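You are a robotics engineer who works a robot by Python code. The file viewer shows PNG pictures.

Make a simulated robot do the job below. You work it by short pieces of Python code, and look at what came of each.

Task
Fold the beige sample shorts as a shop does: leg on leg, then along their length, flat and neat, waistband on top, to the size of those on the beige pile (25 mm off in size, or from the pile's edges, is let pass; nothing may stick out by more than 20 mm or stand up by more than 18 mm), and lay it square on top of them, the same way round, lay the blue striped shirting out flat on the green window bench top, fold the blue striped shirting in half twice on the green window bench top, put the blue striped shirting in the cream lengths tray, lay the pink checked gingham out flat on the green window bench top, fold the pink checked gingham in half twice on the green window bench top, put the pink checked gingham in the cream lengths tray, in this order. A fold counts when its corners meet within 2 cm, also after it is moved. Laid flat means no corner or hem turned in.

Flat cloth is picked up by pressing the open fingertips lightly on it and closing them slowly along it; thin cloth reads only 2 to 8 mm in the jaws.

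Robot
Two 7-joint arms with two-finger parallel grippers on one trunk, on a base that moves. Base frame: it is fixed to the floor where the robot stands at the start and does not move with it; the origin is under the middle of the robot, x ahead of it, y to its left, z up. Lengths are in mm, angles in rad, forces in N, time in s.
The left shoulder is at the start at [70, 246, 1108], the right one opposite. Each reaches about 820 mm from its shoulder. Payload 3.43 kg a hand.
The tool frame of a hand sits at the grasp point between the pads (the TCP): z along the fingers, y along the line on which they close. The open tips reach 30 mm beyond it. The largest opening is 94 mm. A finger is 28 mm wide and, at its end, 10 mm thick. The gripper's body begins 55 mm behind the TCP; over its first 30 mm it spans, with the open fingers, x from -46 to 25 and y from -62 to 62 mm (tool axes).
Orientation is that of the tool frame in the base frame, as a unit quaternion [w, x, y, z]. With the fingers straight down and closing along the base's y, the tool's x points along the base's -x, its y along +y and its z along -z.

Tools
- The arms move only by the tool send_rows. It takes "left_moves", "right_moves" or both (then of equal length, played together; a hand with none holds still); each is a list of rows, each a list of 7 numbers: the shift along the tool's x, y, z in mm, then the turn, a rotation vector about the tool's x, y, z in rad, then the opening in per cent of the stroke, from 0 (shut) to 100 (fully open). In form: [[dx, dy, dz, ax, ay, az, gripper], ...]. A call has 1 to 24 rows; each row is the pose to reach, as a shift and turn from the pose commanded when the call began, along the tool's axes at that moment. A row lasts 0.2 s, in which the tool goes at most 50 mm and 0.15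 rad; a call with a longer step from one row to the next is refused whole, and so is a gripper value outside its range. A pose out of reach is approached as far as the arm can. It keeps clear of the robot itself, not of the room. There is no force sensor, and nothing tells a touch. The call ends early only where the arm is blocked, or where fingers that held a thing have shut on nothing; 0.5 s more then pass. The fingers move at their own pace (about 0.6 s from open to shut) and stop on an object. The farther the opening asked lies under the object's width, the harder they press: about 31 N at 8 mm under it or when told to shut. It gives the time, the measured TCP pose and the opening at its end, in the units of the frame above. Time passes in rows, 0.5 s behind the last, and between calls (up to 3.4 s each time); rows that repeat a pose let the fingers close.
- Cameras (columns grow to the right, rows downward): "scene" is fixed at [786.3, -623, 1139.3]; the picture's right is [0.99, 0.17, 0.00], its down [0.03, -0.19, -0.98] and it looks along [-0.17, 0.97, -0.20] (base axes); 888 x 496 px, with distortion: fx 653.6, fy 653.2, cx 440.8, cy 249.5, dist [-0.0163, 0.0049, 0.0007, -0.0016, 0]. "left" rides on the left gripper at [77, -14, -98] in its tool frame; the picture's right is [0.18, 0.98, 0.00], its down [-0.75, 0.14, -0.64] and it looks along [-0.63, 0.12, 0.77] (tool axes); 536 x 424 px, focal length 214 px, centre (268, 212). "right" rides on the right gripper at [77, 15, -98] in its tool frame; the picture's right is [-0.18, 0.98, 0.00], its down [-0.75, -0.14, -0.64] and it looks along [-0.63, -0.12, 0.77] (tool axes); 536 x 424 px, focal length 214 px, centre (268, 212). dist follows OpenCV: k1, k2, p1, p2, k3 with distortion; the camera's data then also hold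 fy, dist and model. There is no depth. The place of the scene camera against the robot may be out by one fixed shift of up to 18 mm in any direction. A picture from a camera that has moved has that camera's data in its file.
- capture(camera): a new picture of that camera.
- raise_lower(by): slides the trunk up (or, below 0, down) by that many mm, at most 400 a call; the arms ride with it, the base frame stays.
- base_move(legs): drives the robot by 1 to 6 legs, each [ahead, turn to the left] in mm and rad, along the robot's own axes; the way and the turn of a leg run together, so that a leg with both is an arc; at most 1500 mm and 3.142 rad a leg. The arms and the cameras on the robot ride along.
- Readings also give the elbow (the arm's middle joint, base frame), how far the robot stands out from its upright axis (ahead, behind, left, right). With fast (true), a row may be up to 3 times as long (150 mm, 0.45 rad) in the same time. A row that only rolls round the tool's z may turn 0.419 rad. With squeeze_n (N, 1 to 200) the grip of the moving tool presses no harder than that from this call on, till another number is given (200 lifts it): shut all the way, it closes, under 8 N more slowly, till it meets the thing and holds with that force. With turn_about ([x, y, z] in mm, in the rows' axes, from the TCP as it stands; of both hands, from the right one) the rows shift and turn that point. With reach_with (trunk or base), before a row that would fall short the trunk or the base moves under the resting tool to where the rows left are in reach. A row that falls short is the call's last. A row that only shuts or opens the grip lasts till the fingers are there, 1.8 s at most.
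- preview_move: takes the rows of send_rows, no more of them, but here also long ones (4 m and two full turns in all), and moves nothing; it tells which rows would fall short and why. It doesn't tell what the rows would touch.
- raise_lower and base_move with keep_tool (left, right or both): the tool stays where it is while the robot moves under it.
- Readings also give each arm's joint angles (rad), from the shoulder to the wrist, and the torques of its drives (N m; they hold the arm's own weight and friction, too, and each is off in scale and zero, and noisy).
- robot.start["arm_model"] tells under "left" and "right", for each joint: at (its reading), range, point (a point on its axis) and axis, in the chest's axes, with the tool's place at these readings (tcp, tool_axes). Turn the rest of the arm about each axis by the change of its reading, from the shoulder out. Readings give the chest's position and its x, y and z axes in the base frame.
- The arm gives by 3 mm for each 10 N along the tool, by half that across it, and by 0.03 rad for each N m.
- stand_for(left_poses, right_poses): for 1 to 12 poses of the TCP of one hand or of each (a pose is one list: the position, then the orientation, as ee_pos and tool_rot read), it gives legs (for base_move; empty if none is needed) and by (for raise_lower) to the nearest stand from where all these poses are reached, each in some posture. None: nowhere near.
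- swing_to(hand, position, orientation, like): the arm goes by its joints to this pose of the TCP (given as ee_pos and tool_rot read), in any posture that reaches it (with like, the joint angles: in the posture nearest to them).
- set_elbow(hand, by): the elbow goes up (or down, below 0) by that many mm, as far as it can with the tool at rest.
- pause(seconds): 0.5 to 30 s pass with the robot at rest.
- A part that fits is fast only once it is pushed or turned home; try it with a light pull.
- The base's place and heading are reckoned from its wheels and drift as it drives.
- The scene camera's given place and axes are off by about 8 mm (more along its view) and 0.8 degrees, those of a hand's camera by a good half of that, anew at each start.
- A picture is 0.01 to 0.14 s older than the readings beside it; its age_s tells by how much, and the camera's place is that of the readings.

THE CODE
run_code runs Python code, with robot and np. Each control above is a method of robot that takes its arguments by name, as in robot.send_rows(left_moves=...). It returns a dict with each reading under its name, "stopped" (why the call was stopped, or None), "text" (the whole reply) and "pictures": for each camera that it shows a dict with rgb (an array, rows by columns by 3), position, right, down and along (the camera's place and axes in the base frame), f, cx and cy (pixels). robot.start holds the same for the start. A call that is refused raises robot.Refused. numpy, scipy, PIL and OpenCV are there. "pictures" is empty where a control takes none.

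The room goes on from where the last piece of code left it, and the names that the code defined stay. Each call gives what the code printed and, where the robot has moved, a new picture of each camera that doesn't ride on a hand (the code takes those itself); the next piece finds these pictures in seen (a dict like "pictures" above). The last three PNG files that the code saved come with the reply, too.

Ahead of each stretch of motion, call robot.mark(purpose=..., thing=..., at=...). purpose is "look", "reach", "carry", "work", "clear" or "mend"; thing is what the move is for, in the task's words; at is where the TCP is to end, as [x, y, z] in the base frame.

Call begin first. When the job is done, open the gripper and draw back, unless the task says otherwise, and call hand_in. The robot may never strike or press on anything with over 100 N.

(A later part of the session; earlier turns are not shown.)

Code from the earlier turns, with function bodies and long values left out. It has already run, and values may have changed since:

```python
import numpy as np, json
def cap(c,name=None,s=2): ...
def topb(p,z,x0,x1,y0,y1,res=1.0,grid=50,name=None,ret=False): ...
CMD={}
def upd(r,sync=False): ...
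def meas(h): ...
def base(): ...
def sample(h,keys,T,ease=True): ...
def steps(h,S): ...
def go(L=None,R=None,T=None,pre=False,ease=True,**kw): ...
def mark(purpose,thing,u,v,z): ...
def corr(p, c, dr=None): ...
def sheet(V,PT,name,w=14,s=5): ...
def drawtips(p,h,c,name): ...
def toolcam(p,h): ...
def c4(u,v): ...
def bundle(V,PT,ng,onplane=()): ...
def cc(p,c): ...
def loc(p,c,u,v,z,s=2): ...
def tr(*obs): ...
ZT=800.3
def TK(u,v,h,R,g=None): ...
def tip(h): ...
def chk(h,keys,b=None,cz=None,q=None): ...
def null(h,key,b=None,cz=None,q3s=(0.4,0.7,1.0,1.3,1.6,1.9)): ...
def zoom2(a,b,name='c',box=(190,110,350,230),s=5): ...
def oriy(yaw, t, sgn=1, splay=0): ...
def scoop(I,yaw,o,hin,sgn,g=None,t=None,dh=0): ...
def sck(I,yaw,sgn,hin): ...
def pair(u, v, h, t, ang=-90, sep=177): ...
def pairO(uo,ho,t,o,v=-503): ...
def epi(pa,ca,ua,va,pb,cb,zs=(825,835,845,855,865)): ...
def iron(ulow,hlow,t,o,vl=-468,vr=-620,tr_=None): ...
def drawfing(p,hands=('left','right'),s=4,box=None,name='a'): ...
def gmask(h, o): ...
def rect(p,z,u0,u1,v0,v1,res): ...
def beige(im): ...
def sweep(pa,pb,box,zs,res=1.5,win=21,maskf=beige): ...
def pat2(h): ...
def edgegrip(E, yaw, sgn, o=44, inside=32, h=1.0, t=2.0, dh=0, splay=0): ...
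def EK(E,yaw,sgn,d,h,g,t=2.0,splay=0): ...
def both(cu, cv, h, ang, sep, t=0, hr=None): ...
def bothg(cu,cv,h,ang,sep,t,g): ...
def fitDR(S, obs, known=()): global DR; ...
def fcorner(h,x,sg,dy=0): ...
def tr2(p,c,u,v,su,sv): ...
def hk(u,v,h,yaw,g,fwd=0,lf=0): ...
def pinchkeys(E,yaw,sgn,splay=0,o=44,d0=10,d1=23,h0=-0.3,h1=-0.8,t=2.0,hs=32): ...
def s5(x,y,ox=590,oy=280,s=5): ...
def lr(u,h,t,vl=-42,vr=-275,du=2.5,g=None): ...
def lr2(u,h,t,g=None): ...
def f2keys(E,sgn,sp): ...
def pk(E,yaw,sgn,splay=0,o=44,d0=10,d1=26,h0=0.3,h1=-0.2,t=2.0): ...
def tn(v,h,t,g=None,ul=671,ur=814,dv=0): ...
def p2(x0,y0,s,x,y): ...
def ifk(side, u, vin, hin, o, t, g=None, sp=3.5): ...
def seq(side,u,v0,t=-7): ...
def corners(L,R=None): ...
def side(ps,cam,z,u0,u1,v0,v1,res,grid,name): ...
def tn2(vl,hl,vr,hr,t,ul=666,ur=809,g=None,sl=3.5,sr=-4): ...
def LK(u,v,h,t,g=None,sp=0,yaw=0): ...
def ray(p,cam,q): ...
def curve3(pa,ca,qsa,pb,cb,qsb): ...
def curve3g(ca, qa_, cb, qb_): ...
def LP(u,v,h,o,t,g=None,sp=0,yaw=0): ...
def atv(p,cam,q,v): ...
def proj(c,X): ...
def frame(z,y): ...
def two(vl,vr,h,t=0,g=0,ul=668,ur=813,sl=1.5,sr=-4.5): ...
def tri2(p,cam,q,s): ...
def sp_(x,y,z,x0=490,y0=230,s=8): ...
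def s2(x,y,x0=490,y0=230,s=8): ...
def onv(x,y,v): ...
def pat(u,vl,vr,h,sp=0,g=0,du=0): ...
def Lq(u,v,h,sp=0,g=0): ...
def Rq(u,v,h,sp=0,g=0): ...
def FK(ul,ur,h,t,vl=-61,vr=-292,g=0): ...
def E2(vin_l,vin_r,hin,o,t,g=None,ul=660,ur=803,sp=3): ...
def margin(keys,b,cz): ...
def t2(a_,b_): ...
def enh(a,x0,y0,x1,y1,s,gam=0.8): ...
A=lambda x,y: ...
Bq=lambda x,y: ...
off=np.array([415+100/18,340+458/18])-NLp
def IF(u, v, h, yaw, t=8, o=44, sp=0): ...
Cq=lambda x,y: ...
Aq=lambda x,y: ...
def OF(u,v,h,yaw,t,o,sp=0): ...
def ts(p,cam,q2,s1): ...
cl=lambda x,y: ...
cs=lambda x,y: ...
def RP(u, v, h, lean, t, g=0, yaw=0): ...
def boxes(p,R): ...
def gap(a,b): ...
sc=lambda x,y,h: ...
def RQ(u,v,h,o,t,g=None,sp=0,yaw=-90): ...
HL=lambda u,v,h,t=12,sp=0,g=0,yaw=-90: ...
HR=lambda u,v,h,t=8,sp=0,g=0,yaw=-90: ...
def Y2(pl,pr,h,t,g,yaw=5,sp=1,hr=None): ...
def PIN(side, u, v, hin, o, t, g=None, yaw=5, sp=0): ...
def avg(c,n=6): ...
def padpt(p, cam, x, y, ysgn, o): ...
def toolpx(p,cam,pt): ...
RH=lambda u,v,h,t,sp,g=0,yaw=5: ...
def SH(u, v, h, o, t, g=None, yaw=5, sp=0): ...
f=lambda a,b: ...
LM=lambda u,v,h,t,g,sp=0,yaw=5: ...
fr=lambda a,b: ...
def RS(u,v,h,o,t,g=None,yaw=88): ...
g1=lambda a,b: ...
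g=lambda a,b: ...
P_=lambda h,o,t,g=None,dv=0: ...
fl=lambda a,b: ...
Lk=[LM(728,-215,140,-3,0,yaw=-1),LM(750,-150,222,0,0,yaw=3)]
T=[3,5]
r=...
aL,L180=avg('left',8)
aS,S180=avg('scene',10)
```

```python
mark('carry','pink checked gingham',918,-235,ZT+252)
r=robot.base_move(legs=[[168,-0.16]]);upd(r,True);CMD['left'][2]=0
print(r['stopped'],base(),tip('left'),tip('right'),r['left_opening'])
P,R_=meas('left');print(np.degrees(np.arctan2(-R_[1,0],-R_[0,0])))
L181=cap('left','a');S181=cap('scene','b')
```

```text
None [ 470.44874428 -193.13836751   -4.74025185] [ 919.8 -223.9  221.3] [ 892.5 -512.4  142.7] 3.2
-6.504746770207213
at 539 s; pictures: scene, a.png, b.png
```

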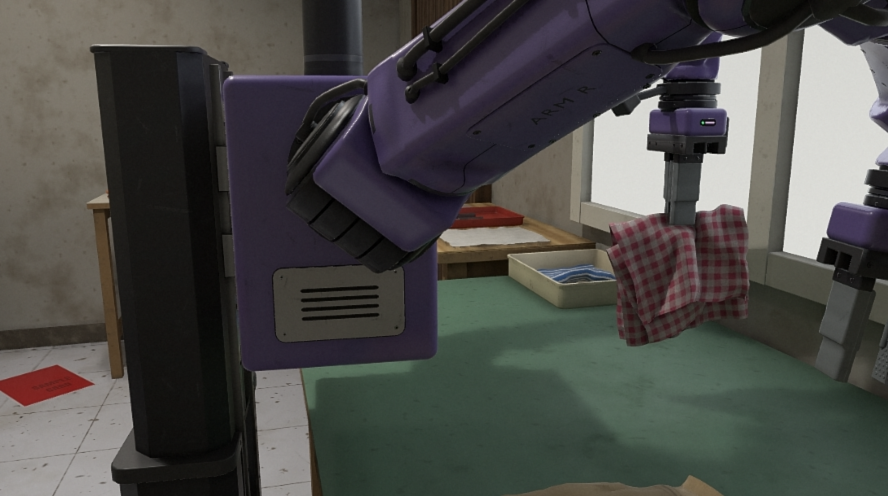

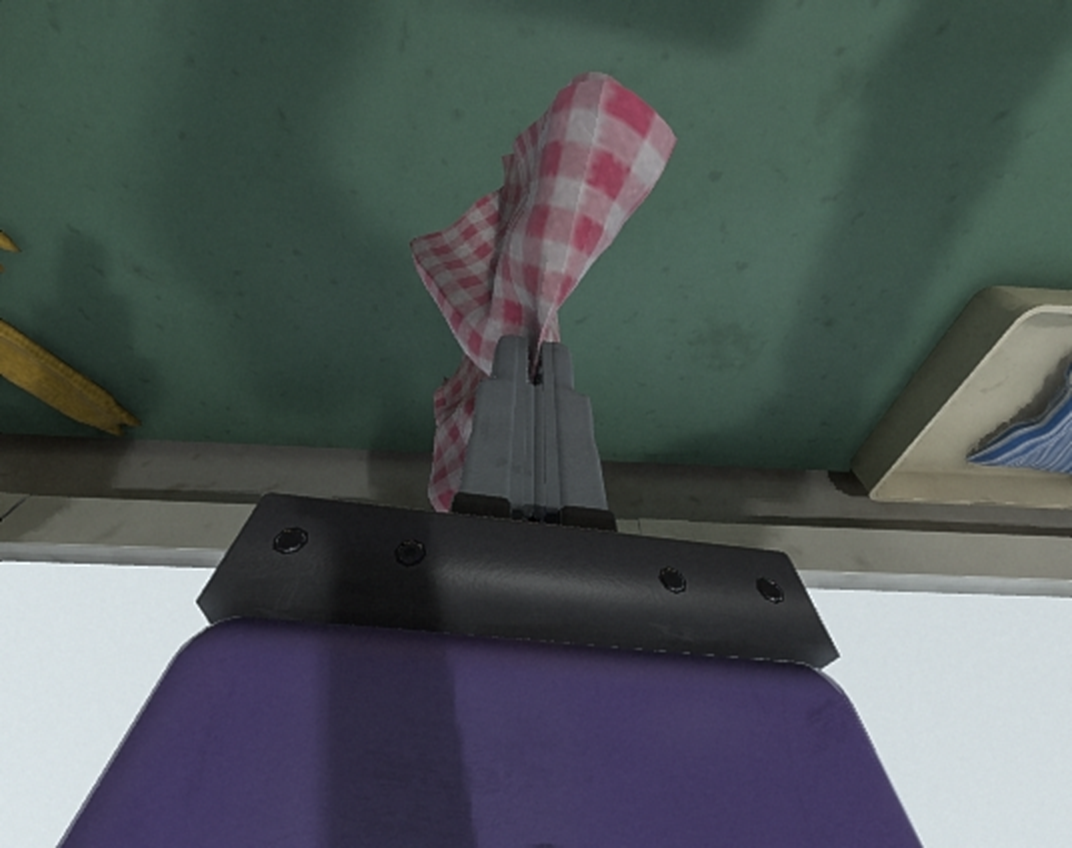

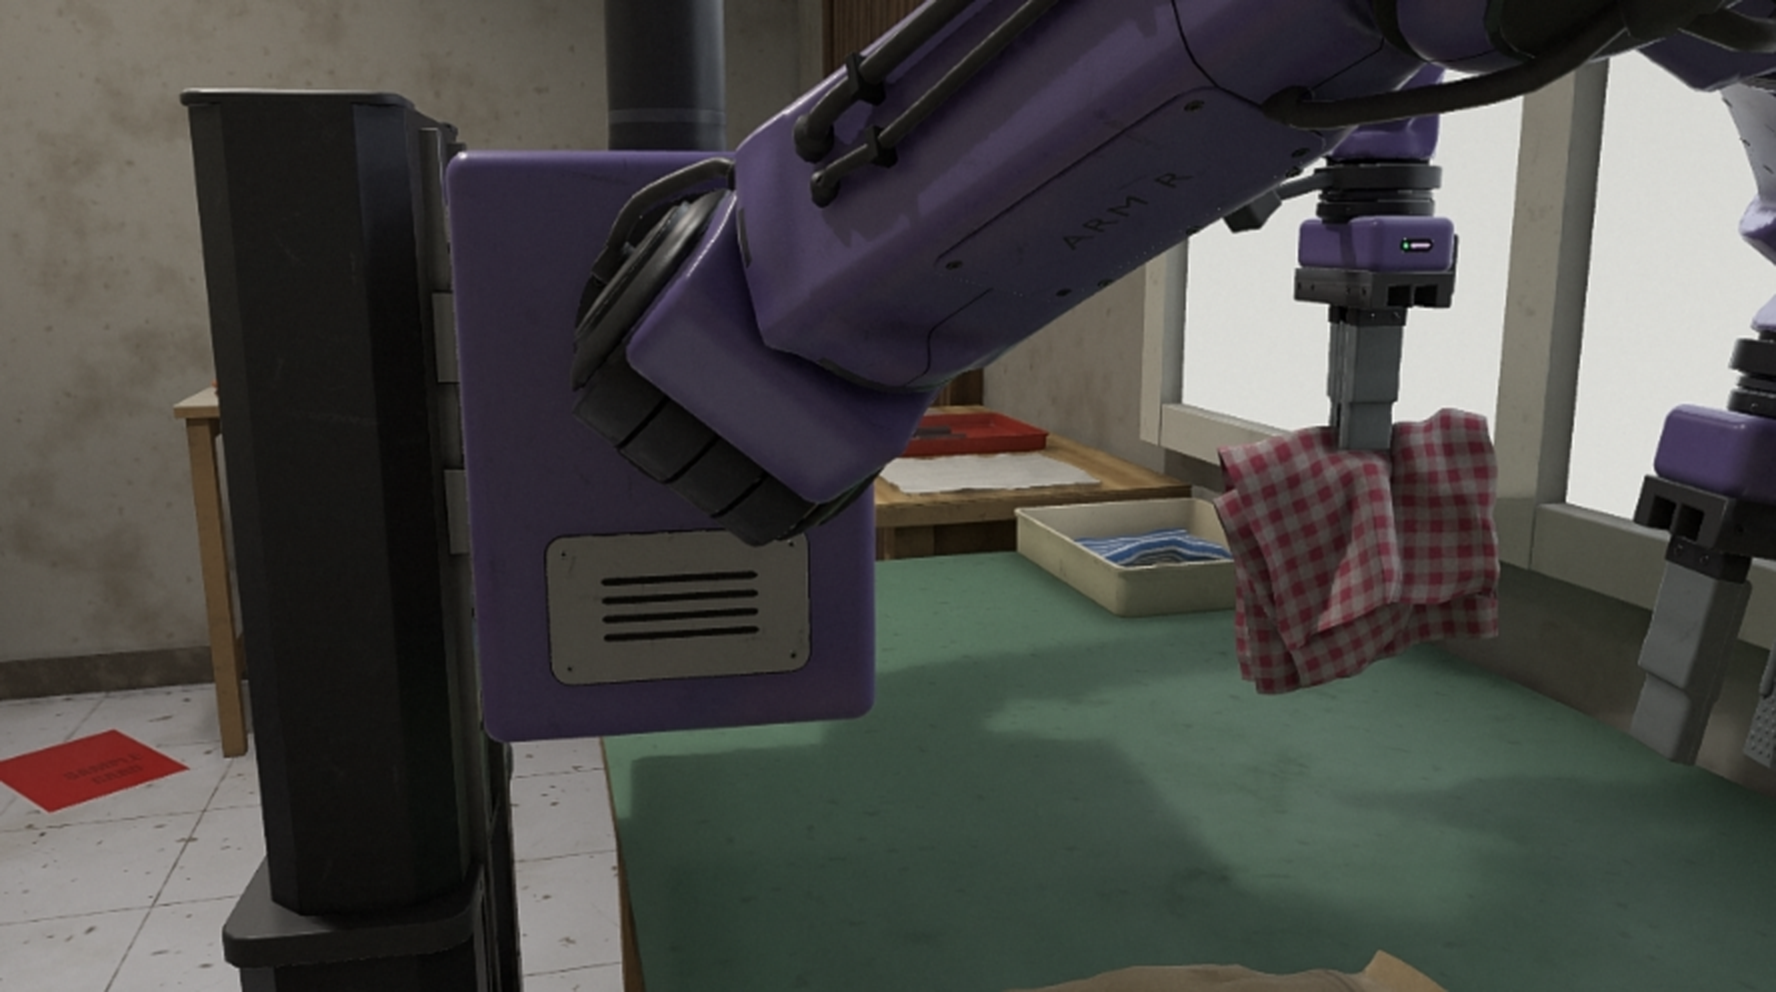

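```python
print(loc(L181,'left',1030,306,ZT+52),loc(L181,'left',869,498,ZT+52),loc(L181,'left',995,286,ZT),loc(L181,'left',853,470,ZT))
Lk=[LM(1000,-20,226,0,0,yaw=-3),LM(1055,212,222,0,0,yaw=0)]
T=[6,7]
chk('left',Lk+[LM(1056,165,105,0,0,yaw=0),LM(1056,268,25,-24,0,yaw=0)])
r=go(Lk,None,T,pre=True)
if 'short' not in r['text'] and steps('left',sample('left',Lk,T))[0]<50:
    mark('carry','pink checked gingham',1055,212,ZT+252)
    r=go(Lk,None,T);print(r['stopped'],tip('left'))
L182=cap('left','a');aS,S182=avg('scene',10);enh(aS,490,150,690,320,6).save('b.png')
```

```text
[943.5 145.8 852.3] [1160.3  150.4  852.3] [947.9 166.7 800.3] [1170.2  168.7  800.3]
left [1000.  -20. 1056.] q [ 1.87  0.83  1.59  1.66 -0.54 -2.25  1.68] err 0.0 elbow [ 783.  223. 1167.]
left [1055.  212. 1052.] q [ 1.79  1.07  1.66  1.26 -0.65 -2.39  1.18] err 0.0 elbow [ 740.  272. 1142.]
left [1056.  165.  935.] q [ 1.56  1.09  1.64  1.44 -0.92 -2.    1.09] err 0.0 elbow [ 740.  276. 1104.]
left [1056.  280.  853.] q [ 1.29  1.1   1.79  0.88 -0.64 -1.85  0.41] err 0.0 elbow [ 732.  279. 1066.]
rows 13 {'left': [41.218, 0.012]}
every row is in reach
rows 13 {'left': [41.218, 0.012]}
t 542.6 stopped None base [ 470.4 -193.1   -4.7] chest z 1103.8
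left [1054.   212.6 1051.8] err [-1.   0.6 -0.5] rot err [-0.1  0.  -0.1] open 3.2 q [1.78, 1.06, 1.68, 1.25, -0.66, -2.4, 1.18] elbow [ 738.  271. 1141.]
right [ 897.2 -513.3  972.8] err [-0.5  0.2  0.3] rot err [0. 0. 0.] open 40.0 q [2.45, 0.92, 0.66, 1.87, -0.48, -1.72, -0.3] elbow [ 641. -675. 1235.]
None [1054.   212.5  221.5]
at 543 s; pictures: scene, a.png, b.png
```

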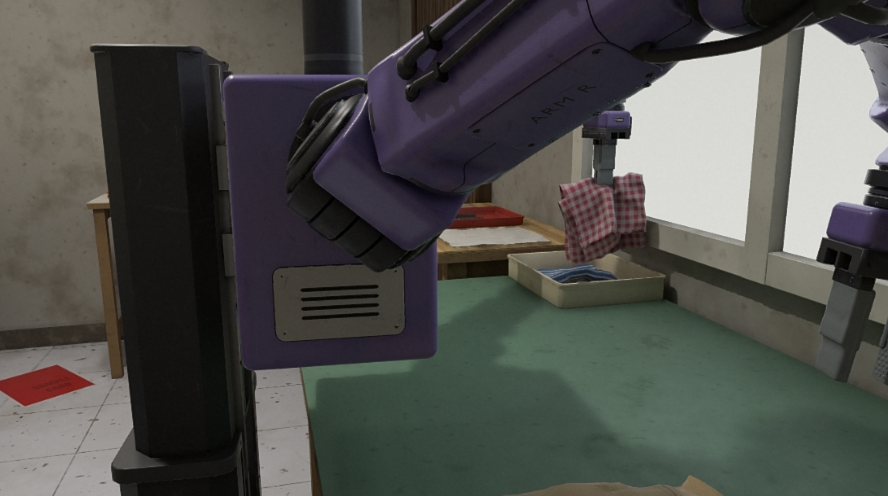

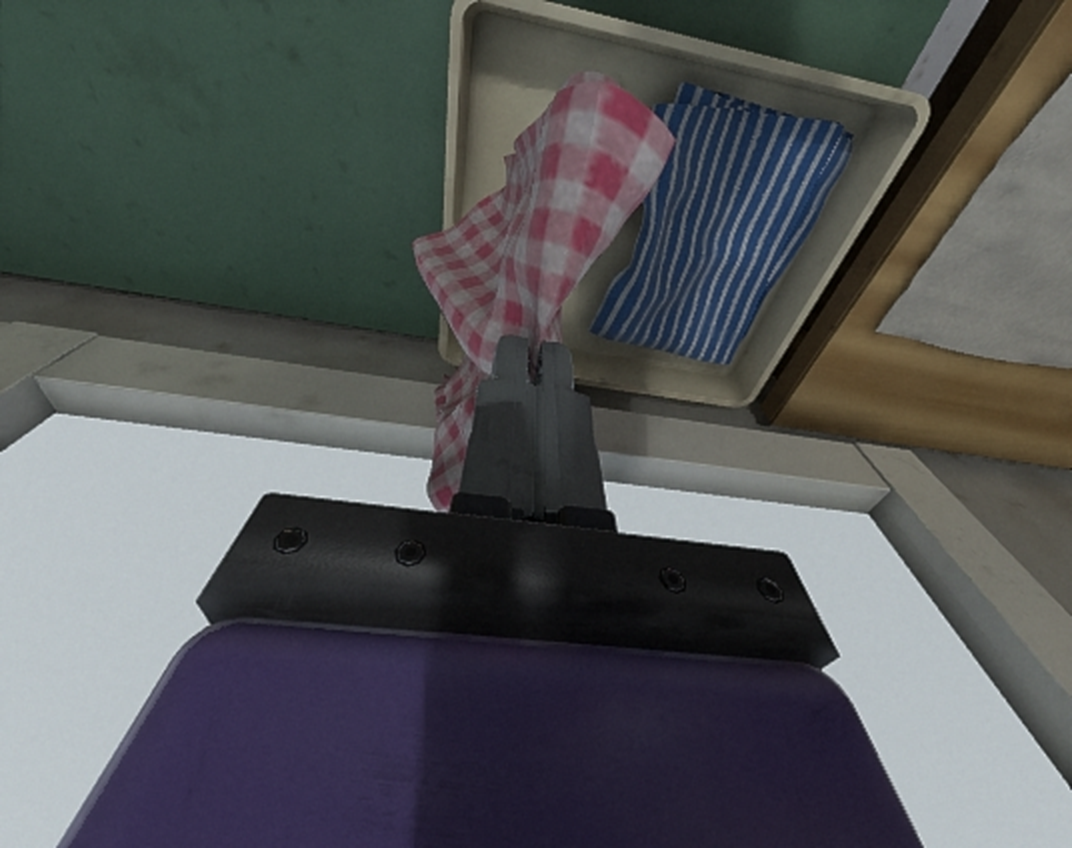

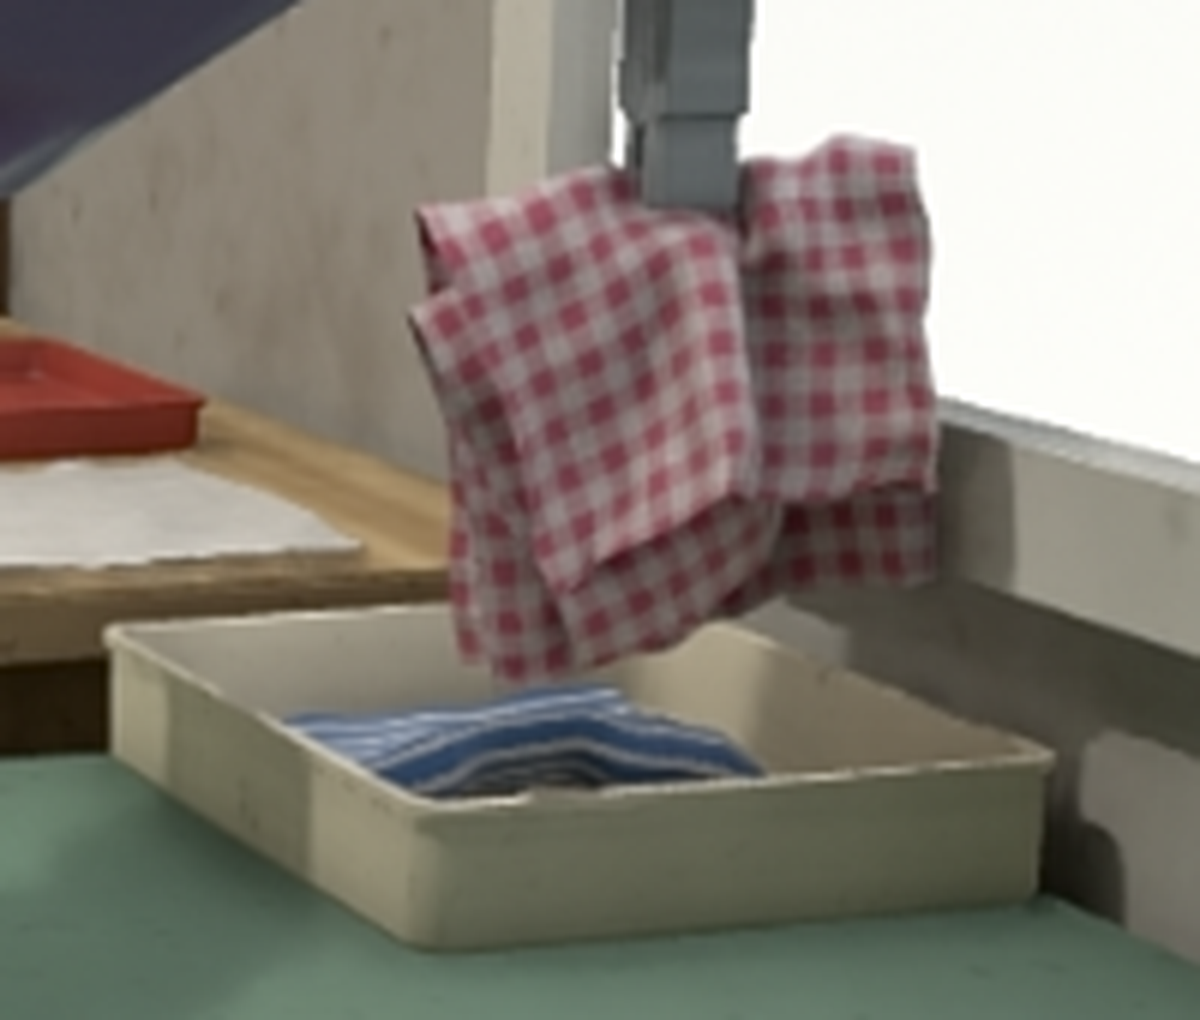

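```python
aL,L182=avg('left',10)
topb(cc(L182,'left'),ZT+52,920,1190,120,450,0.33,20,'a')
enh(aL,200,0,380,200,6).save('b.png')
fl=lambda a,b:ts(L182,'left',a,(490+b[0]/6-.5,150+b[1]/6-.5))
print('rim near-left',fl((456,2),(410,815)),'far end near',fl((928,97),(105,632)))
print('outer ridge end',fl((676,138),(415,212)),'NL',fl((503,156),(562,597)),'flute',fl((413,240),(595,565)))
```

```text
rim near-left (array([947.5, 156.1,  49.8]), [6.2, 6.2]) far end near (array([940.3, 415.3,  53.4]), [3.1, 3.1])
outer ridge end (array([975.4, 236.3, 224. ]), [1.7, 1.7]) NL (array([1005.5,  188.6,  107.8]), [0.6, 0.6]) flute (array([1024.5,  160.1,  130.1]), [22.5, 22.5])
at 543 s; pictures: a.png, b.png
```

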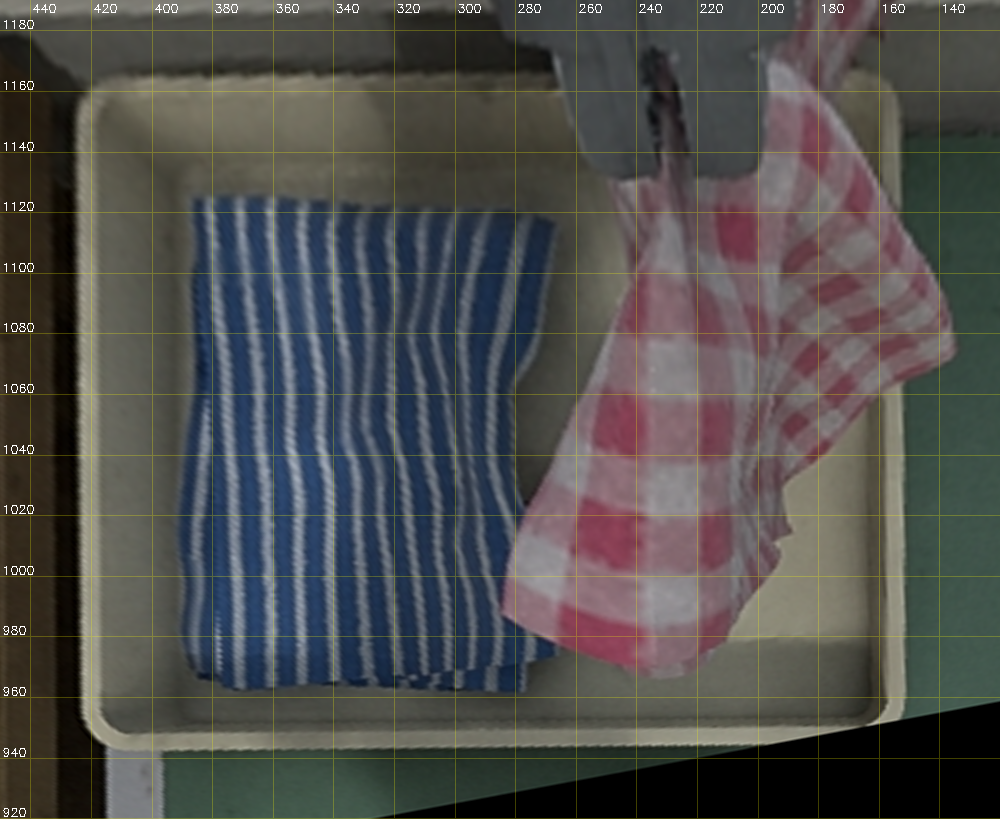

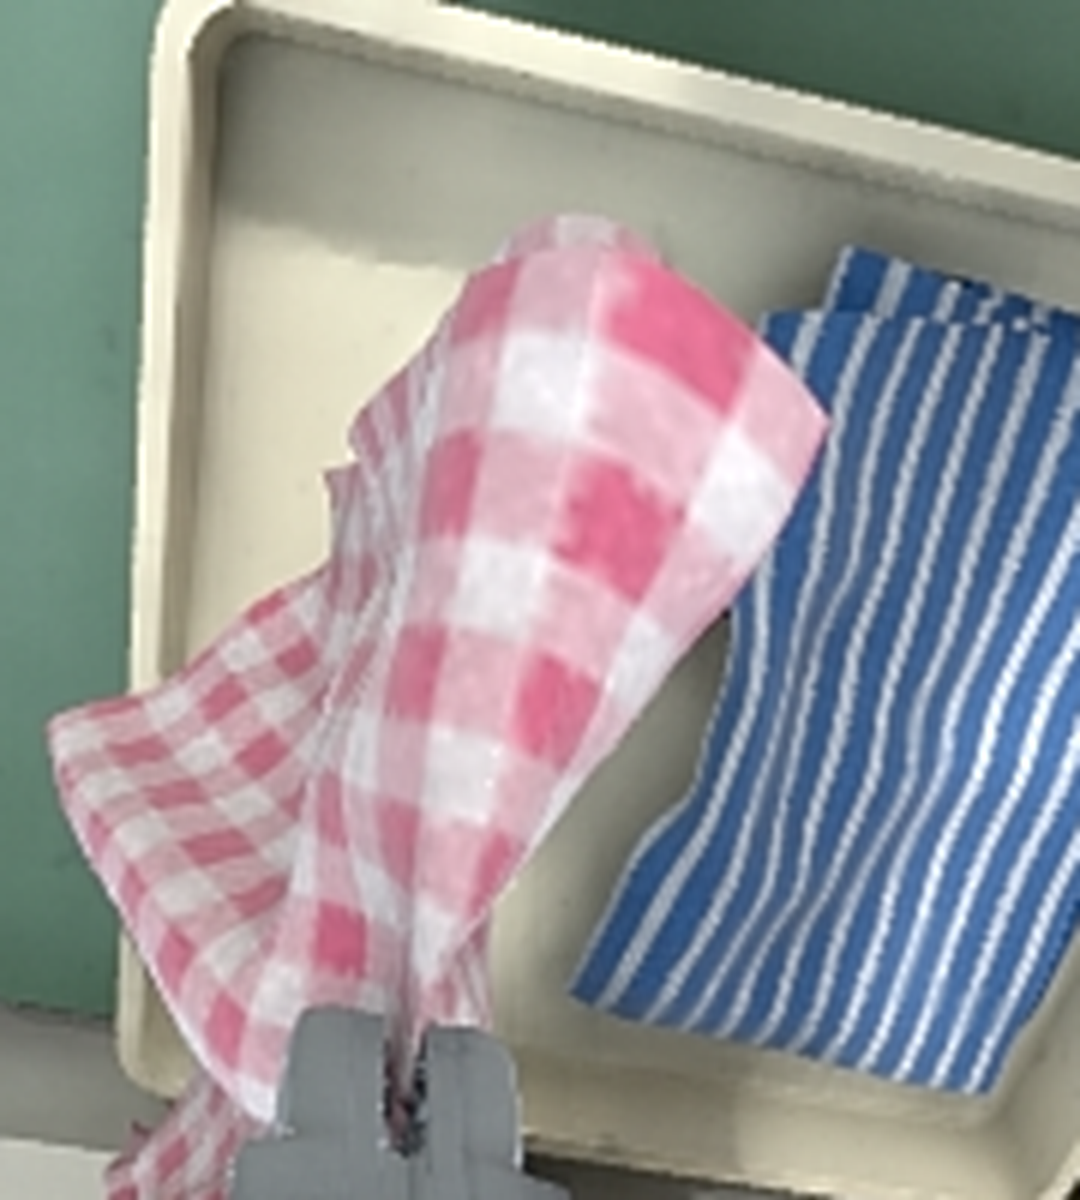

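```python
Lk=[LM(1057,213,165,0,0,0,yaw=2),LM(1057,224,140,0,0,-2,yaw=3),LM(1057,246,118,0,0,-3,yaw=3)]
T=[3,2,3]
r=go(Lk,None,T,pre=True)
if 'short' not in r['text']:
    mark('carry','pink checked gingham',1058,246,ZT+148)
    r=go(Lk,None,T);print(r['stopped'],tip('left'))
aL,L183=avg('left',8);aS,S183=avg('scene',10)
enh(aL,120,0,380,270,4).save('a.png');enh(aS,500,190,680,320,7).save('b.png')
```

```text
rows 8 {'left': [21.619, 0.021]}
every row is in reach
rows 8 {'left': [21.619, 0.021]}
t 545.6 stopped None base [ 470.4 -193.1   -4.7] chest z 1104.8
left [1057.1  246.7  948.3] err [-1.5  0.6  0. ] rot err [-0.  -0.3 -0. ] open 3.2 q [1.54, 1.1, 1.71, 1.21, -0.87, -2.13, 0.97] elbow [ 733.  279. 1105.]
right [ 897.3 -513.2  973. ] err [-0.4  0.3  0.5] rot err [0. 0. 0.] open 40.0 q [2.45, 0.92, 0.66, 1.87, -0.48, -1.72, -0.3] elbow [ 641. -675. 1236.]
None [1055.7  246.6  118. ]
at 546 s; pictures: scene, a.png, b.png
```

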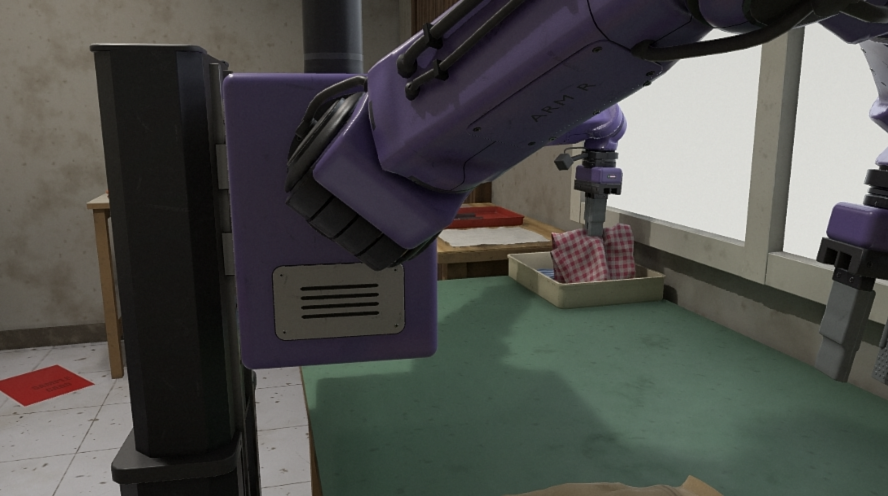

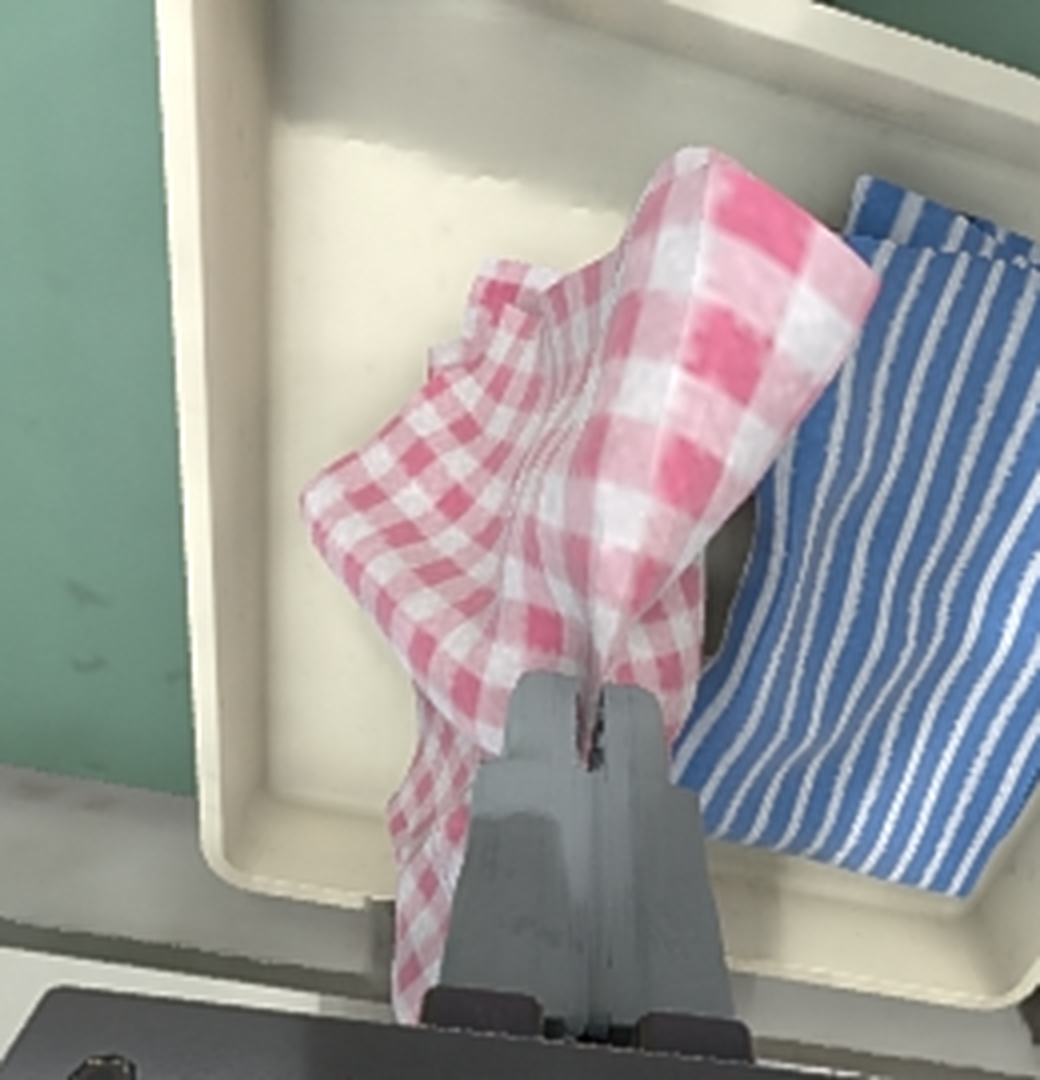

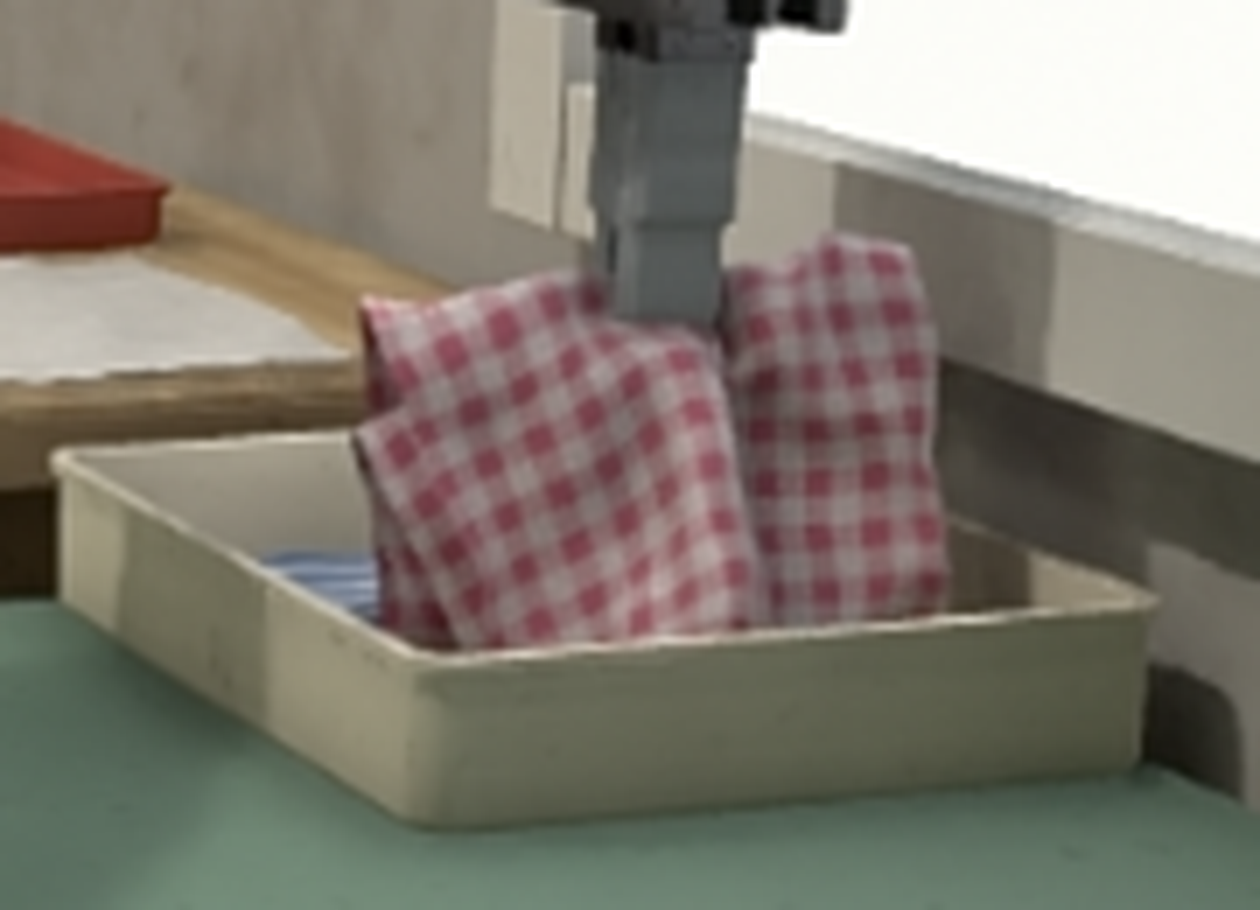

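```python
for n,a,hs in [('FR',(478,262),(3,6)),('FL',(428,348),(3,6)),('NL',(507,305),(6,12,18)),('crest',(300,497),(15,25,35)),('far top',(388,800),(25,35)),('back bulge',(705,600),(40,70)),('wall foot',(272,300),(3,)),('wall foot2',(270,780),(3,))]:
    print(n,[loc(L183,'left',*p2(120,0,4,*a),ZT+h) for h in hs])
enh(aL,205,50,285,130,14).save('a.png')
```

```text
FR [array([997. , 206.7, 803.3]), array([996.8, 207. , 806.3])]
FL [array([1017.8,  197.2,  803.3]), array([1017.3,  197.6,  806.3])]
NL [array([1003.7,  215.2,  806.3]), array([1003.1,  215.5,  812.3]), array([1002.5,  215.9,  818.3])]
crest [array([1058.2,  170.1,  815.3]), array([1054.8,  172.6,  825.3]), array([1051.5,  175.1,  835.3])]
far top [array([1142.7,  203.1,  825.3]), array([1135.5,  204.2,  835.3])]
back bulge [array([1051.3,  277.5,  840.3]), array([1041.1,  270.7,  870.3])]
wall foot [array([1016.6,  158.8,  803.3])]
wall foot2 [array([1159.7,  160.3,  803.3])]
at 546 s; pictures: a.png
```

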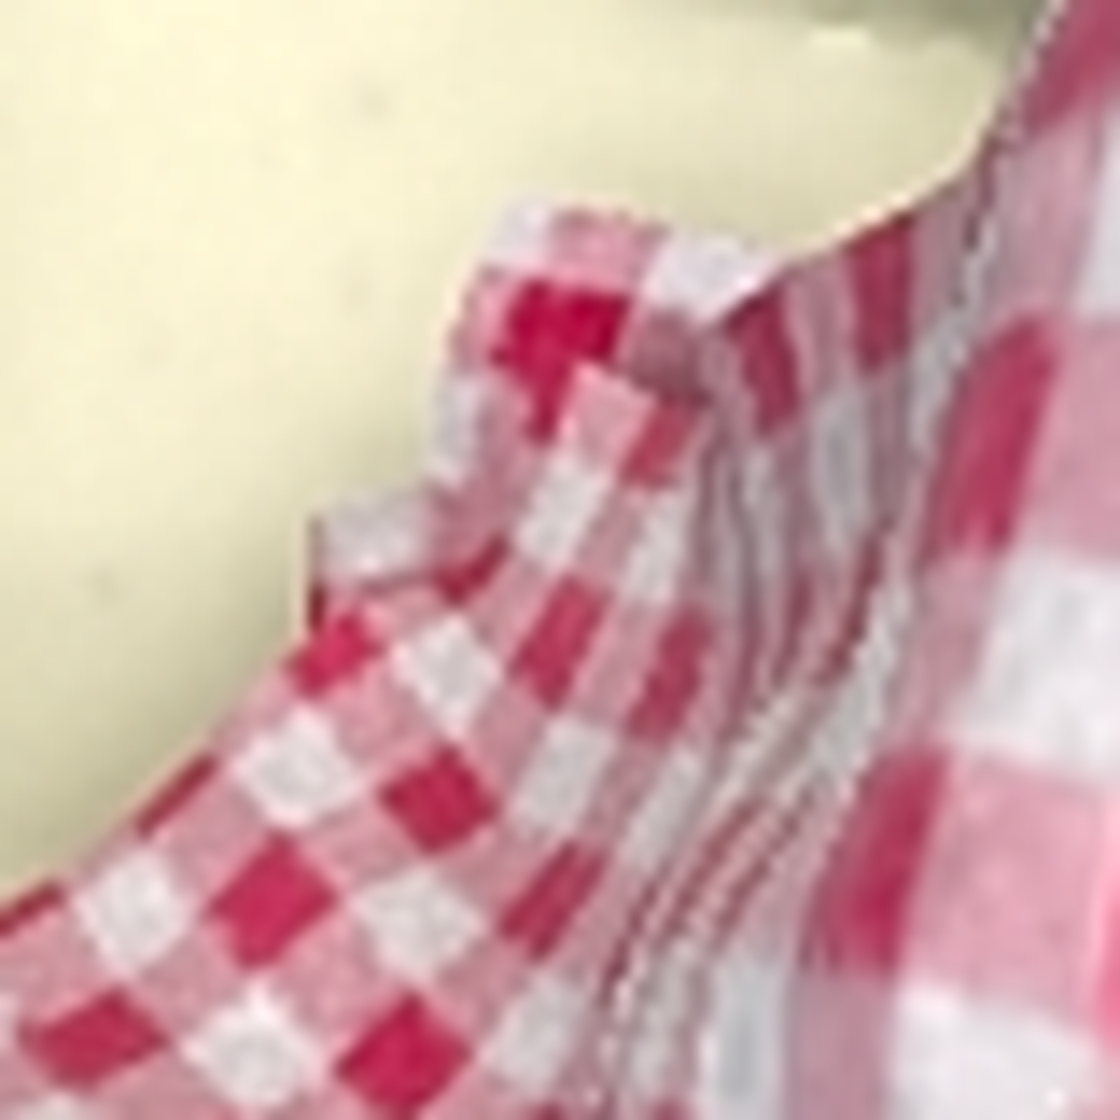

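```python
Lk=[LM(1057,200,119,0,0,-3,yaw=2),LM(1057,148,119,0,0,-3,yaw=1)]
T=[4,6]
r=go(Lk,None,T,pre=True)
if 'short' not in r['text']:
    mark('carry','pink checked gingham',1058,148,ZT+149)
    r=go(Lk,None,T);print(r['stopped'],tip('left'))
aL,L184=avg('left',8);aS,S184=avg('scene',10)
enh(aL,200,0,440,270,4).save('a.png');enh(aS,510,190,690,320,7).save('b.png')
```

```text
rows 10 {'left': [13.044, 0.005]}
every row is in reach
rows 10 {'left': [13.044, 0.005]}
t 548.2 stopped None base [ 470.4 -193.1   -4.7] chest z 1103.8
left [1057.4  148.2  949. ] err [-1.2  0.2 -0.3] rot err [0.1 0.  0.1] open 3.2 q [1.58, 1.02, 1.66, 1.38, -0.84, -2.12, 1.19] elbow [ 753.  262. 1108.]
right [ 897.4 -513.3  973. ] err [-0.2  0.2  0.5] rot err [0. 0. 0.] open 40.0 q [2.45, 0.92, 0.66, 1.87, -0.48, -1.72, -0.3] elbow [ 641. -675. 1235.]
None [1055.8  148.3  118.7]
at 548 s; pictures: scene, a.png, b.png
```

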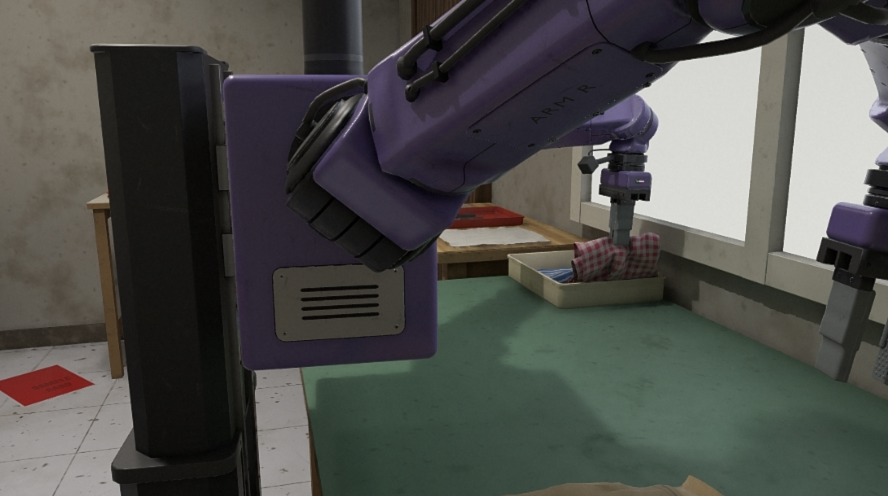

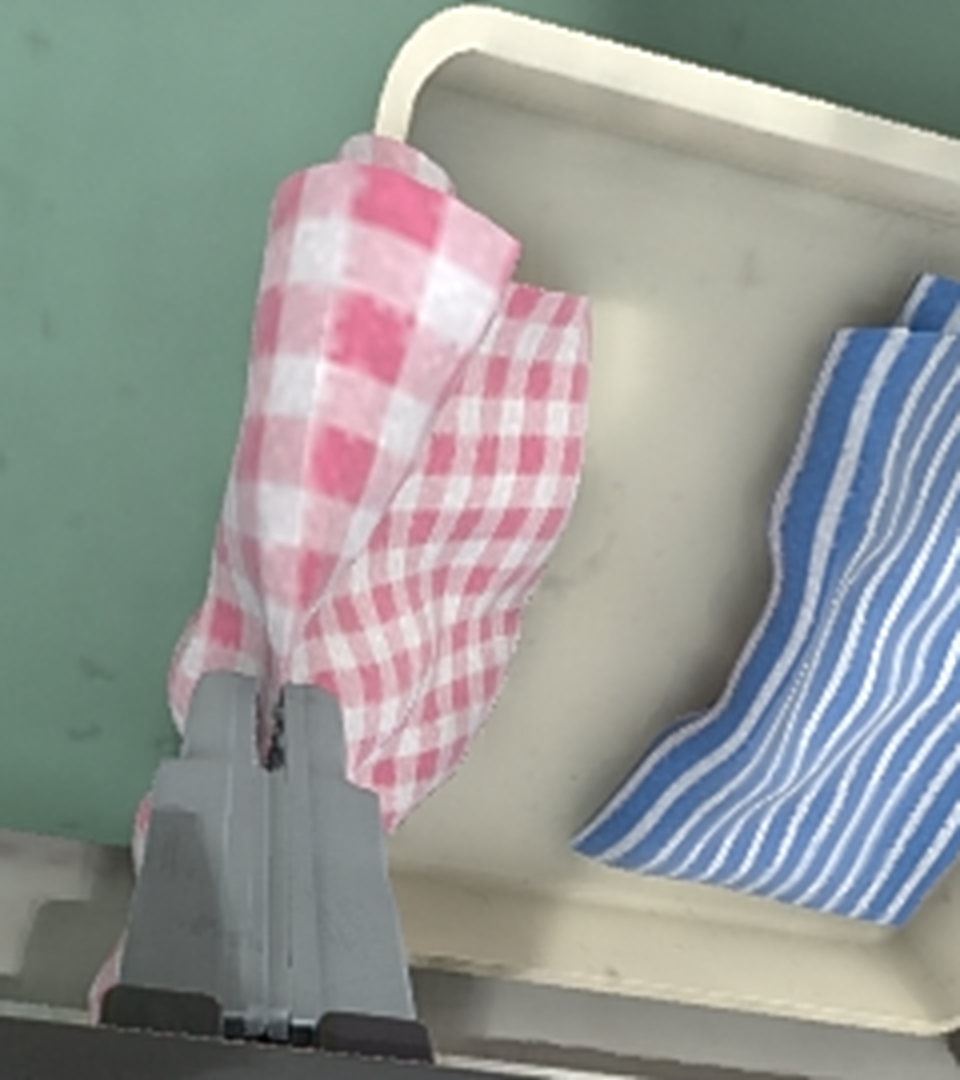

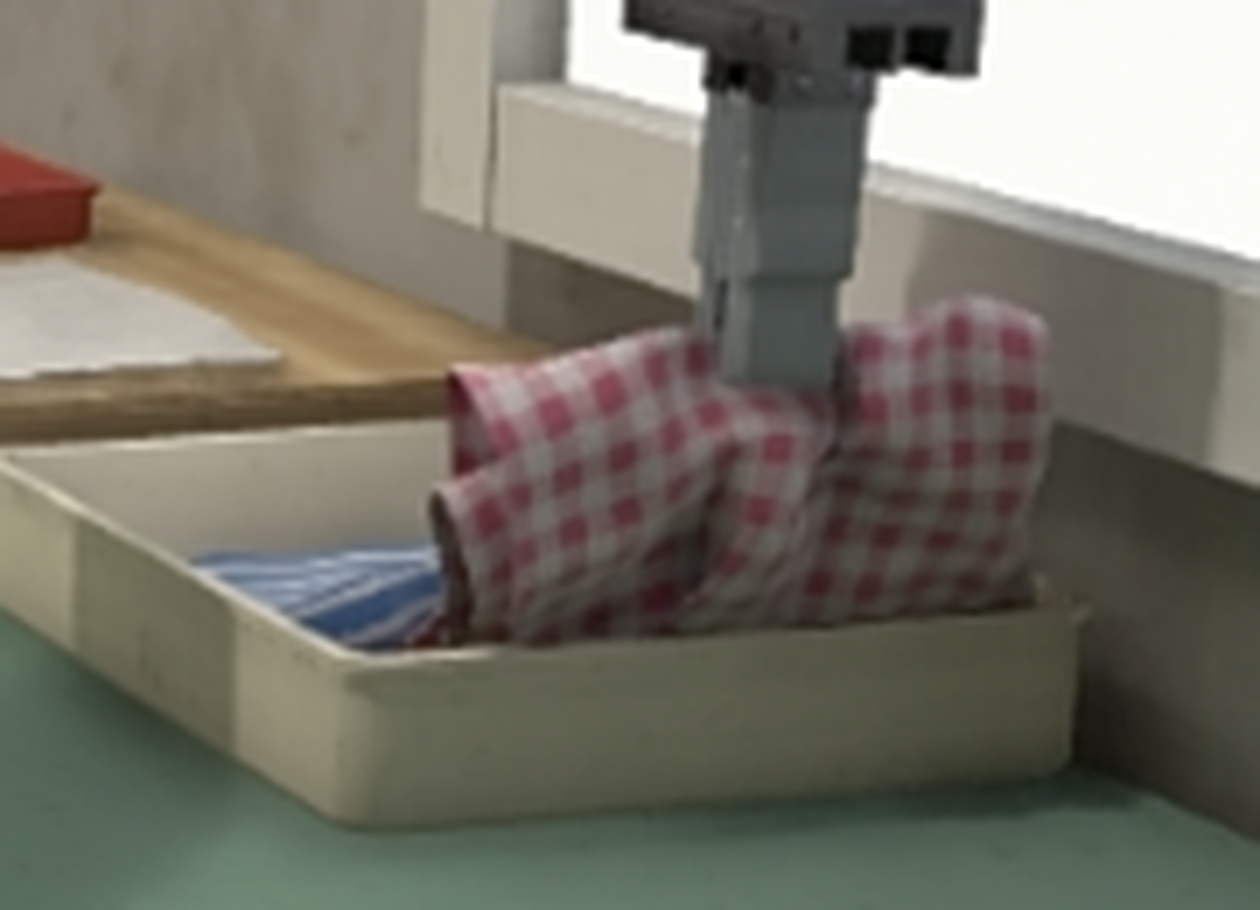

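```python
import inspect
print(tip('left'), tip('right'), base(), CMD)
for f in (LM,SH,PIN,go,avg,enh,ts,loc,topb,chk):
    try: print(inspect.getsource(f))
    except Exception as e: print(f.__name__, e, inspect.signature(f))
a,p=avg('left',4); s,ps=avg('scene',4)
enh(a,0,0,536,424,2,0.8).save('a.png')
enh(s,0,0,888,496,1.5,0.8).save('b.png')
```

```text
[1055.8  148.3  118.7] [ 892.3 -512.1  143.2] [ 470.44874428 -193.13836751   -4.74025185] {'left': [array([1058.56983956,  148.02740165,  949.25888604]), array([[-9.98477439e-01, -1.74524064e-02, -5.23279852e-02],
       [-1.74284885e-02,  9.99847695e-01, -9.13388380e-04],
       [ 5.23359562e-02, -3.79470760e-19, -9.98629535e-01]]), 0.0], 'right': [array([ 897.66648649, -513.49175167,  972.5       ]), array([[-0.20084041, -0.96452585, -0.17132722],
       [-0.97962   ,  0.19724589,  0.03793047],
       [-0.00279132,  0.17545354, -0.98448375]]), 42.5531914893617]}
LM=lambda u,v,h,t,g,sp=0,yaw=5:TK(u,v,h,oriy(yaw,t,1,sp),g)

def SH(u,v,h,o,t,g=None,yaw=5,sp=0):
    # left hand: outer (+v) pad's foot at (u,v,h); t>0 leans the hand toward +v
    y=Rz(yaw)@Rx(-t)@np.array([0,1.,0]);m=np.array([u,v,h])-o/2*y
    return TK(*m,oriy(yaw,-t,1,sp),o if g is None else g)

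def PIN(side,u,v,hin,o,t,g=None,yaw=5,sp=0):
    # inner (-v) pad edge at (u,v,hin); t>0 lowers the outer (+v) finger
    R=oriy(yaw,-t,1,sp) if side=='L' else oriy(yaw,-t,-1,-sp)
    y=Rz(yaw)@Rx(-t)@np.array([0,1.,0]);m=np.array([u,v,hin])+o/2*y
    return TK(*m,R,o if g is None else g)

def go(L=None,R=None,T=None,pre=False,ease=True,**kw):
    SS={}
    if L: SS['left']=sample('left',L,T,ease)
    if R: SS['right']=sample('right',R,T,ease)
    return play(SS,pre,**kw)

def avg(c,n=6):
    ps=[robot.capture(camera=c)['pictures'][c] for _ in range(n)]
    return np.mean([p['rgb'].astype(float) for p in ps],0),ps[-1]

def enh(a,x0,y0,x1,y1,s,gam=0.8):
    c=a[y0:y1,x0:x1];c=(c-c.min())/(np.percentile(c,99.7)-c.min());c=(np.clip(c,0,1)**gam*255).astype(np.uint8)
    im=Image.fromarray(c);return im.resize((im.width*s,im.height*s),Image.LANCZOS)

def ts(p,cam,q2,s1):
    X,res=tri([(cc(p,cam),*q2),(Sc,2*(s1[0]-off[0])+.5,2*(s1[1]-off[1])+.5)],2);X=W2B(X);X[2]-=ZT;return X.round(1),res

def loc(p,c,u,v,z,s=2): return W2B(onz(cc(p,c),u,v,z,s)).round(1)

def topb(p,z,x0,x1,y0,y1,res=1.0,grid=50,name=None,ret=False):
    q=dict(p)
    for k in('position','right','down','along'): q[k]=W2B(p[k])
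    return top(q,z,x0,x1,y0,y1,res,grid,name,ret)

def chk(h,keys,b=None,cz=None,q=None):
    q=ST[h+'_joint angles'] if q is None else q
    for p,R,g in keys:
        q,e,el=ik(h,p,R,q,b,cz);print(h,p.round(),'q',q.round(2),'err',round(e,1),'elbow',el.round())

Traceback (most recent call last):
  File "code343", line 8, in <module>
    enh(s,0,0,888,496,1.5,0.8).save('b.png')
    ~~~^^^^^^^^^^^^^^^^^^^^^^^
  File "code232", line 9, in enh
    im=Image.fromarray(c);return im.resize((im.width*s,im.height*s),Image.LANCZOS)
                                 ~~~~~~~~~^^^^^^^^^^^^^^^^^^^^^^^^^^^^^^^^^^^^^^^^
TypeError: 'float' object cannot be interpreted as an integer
at 548 s; pictures: a.png
```

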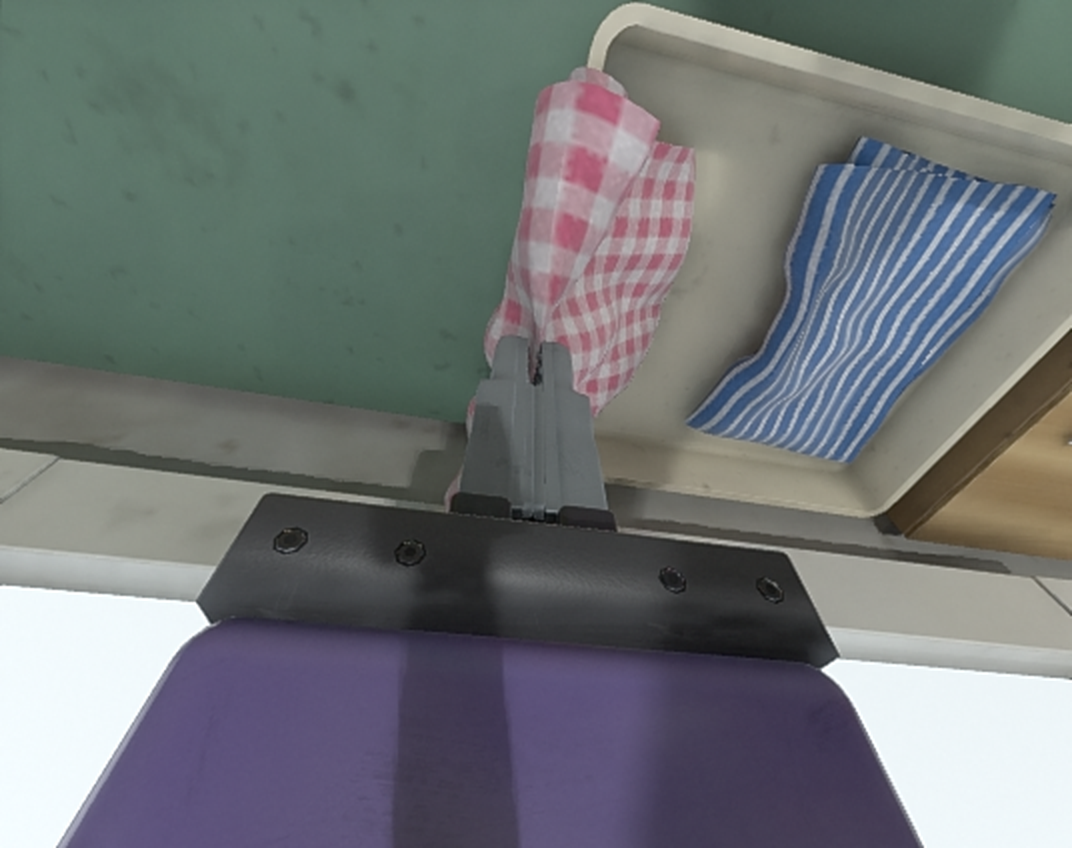

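```python
enh(s,0,0,888,496,2,0.8).save('a.png')
enh(s,500,170,720,330,6,0.8).save('b.png')
r_,pr=avg('right',4)
enh(r_,0,0,536,424,2,0.8).save('c.png')
print(off)
```

```text
[-2.29897832  0.96122786]
at 548 s; pictures: a.png, b.png, c.png
```

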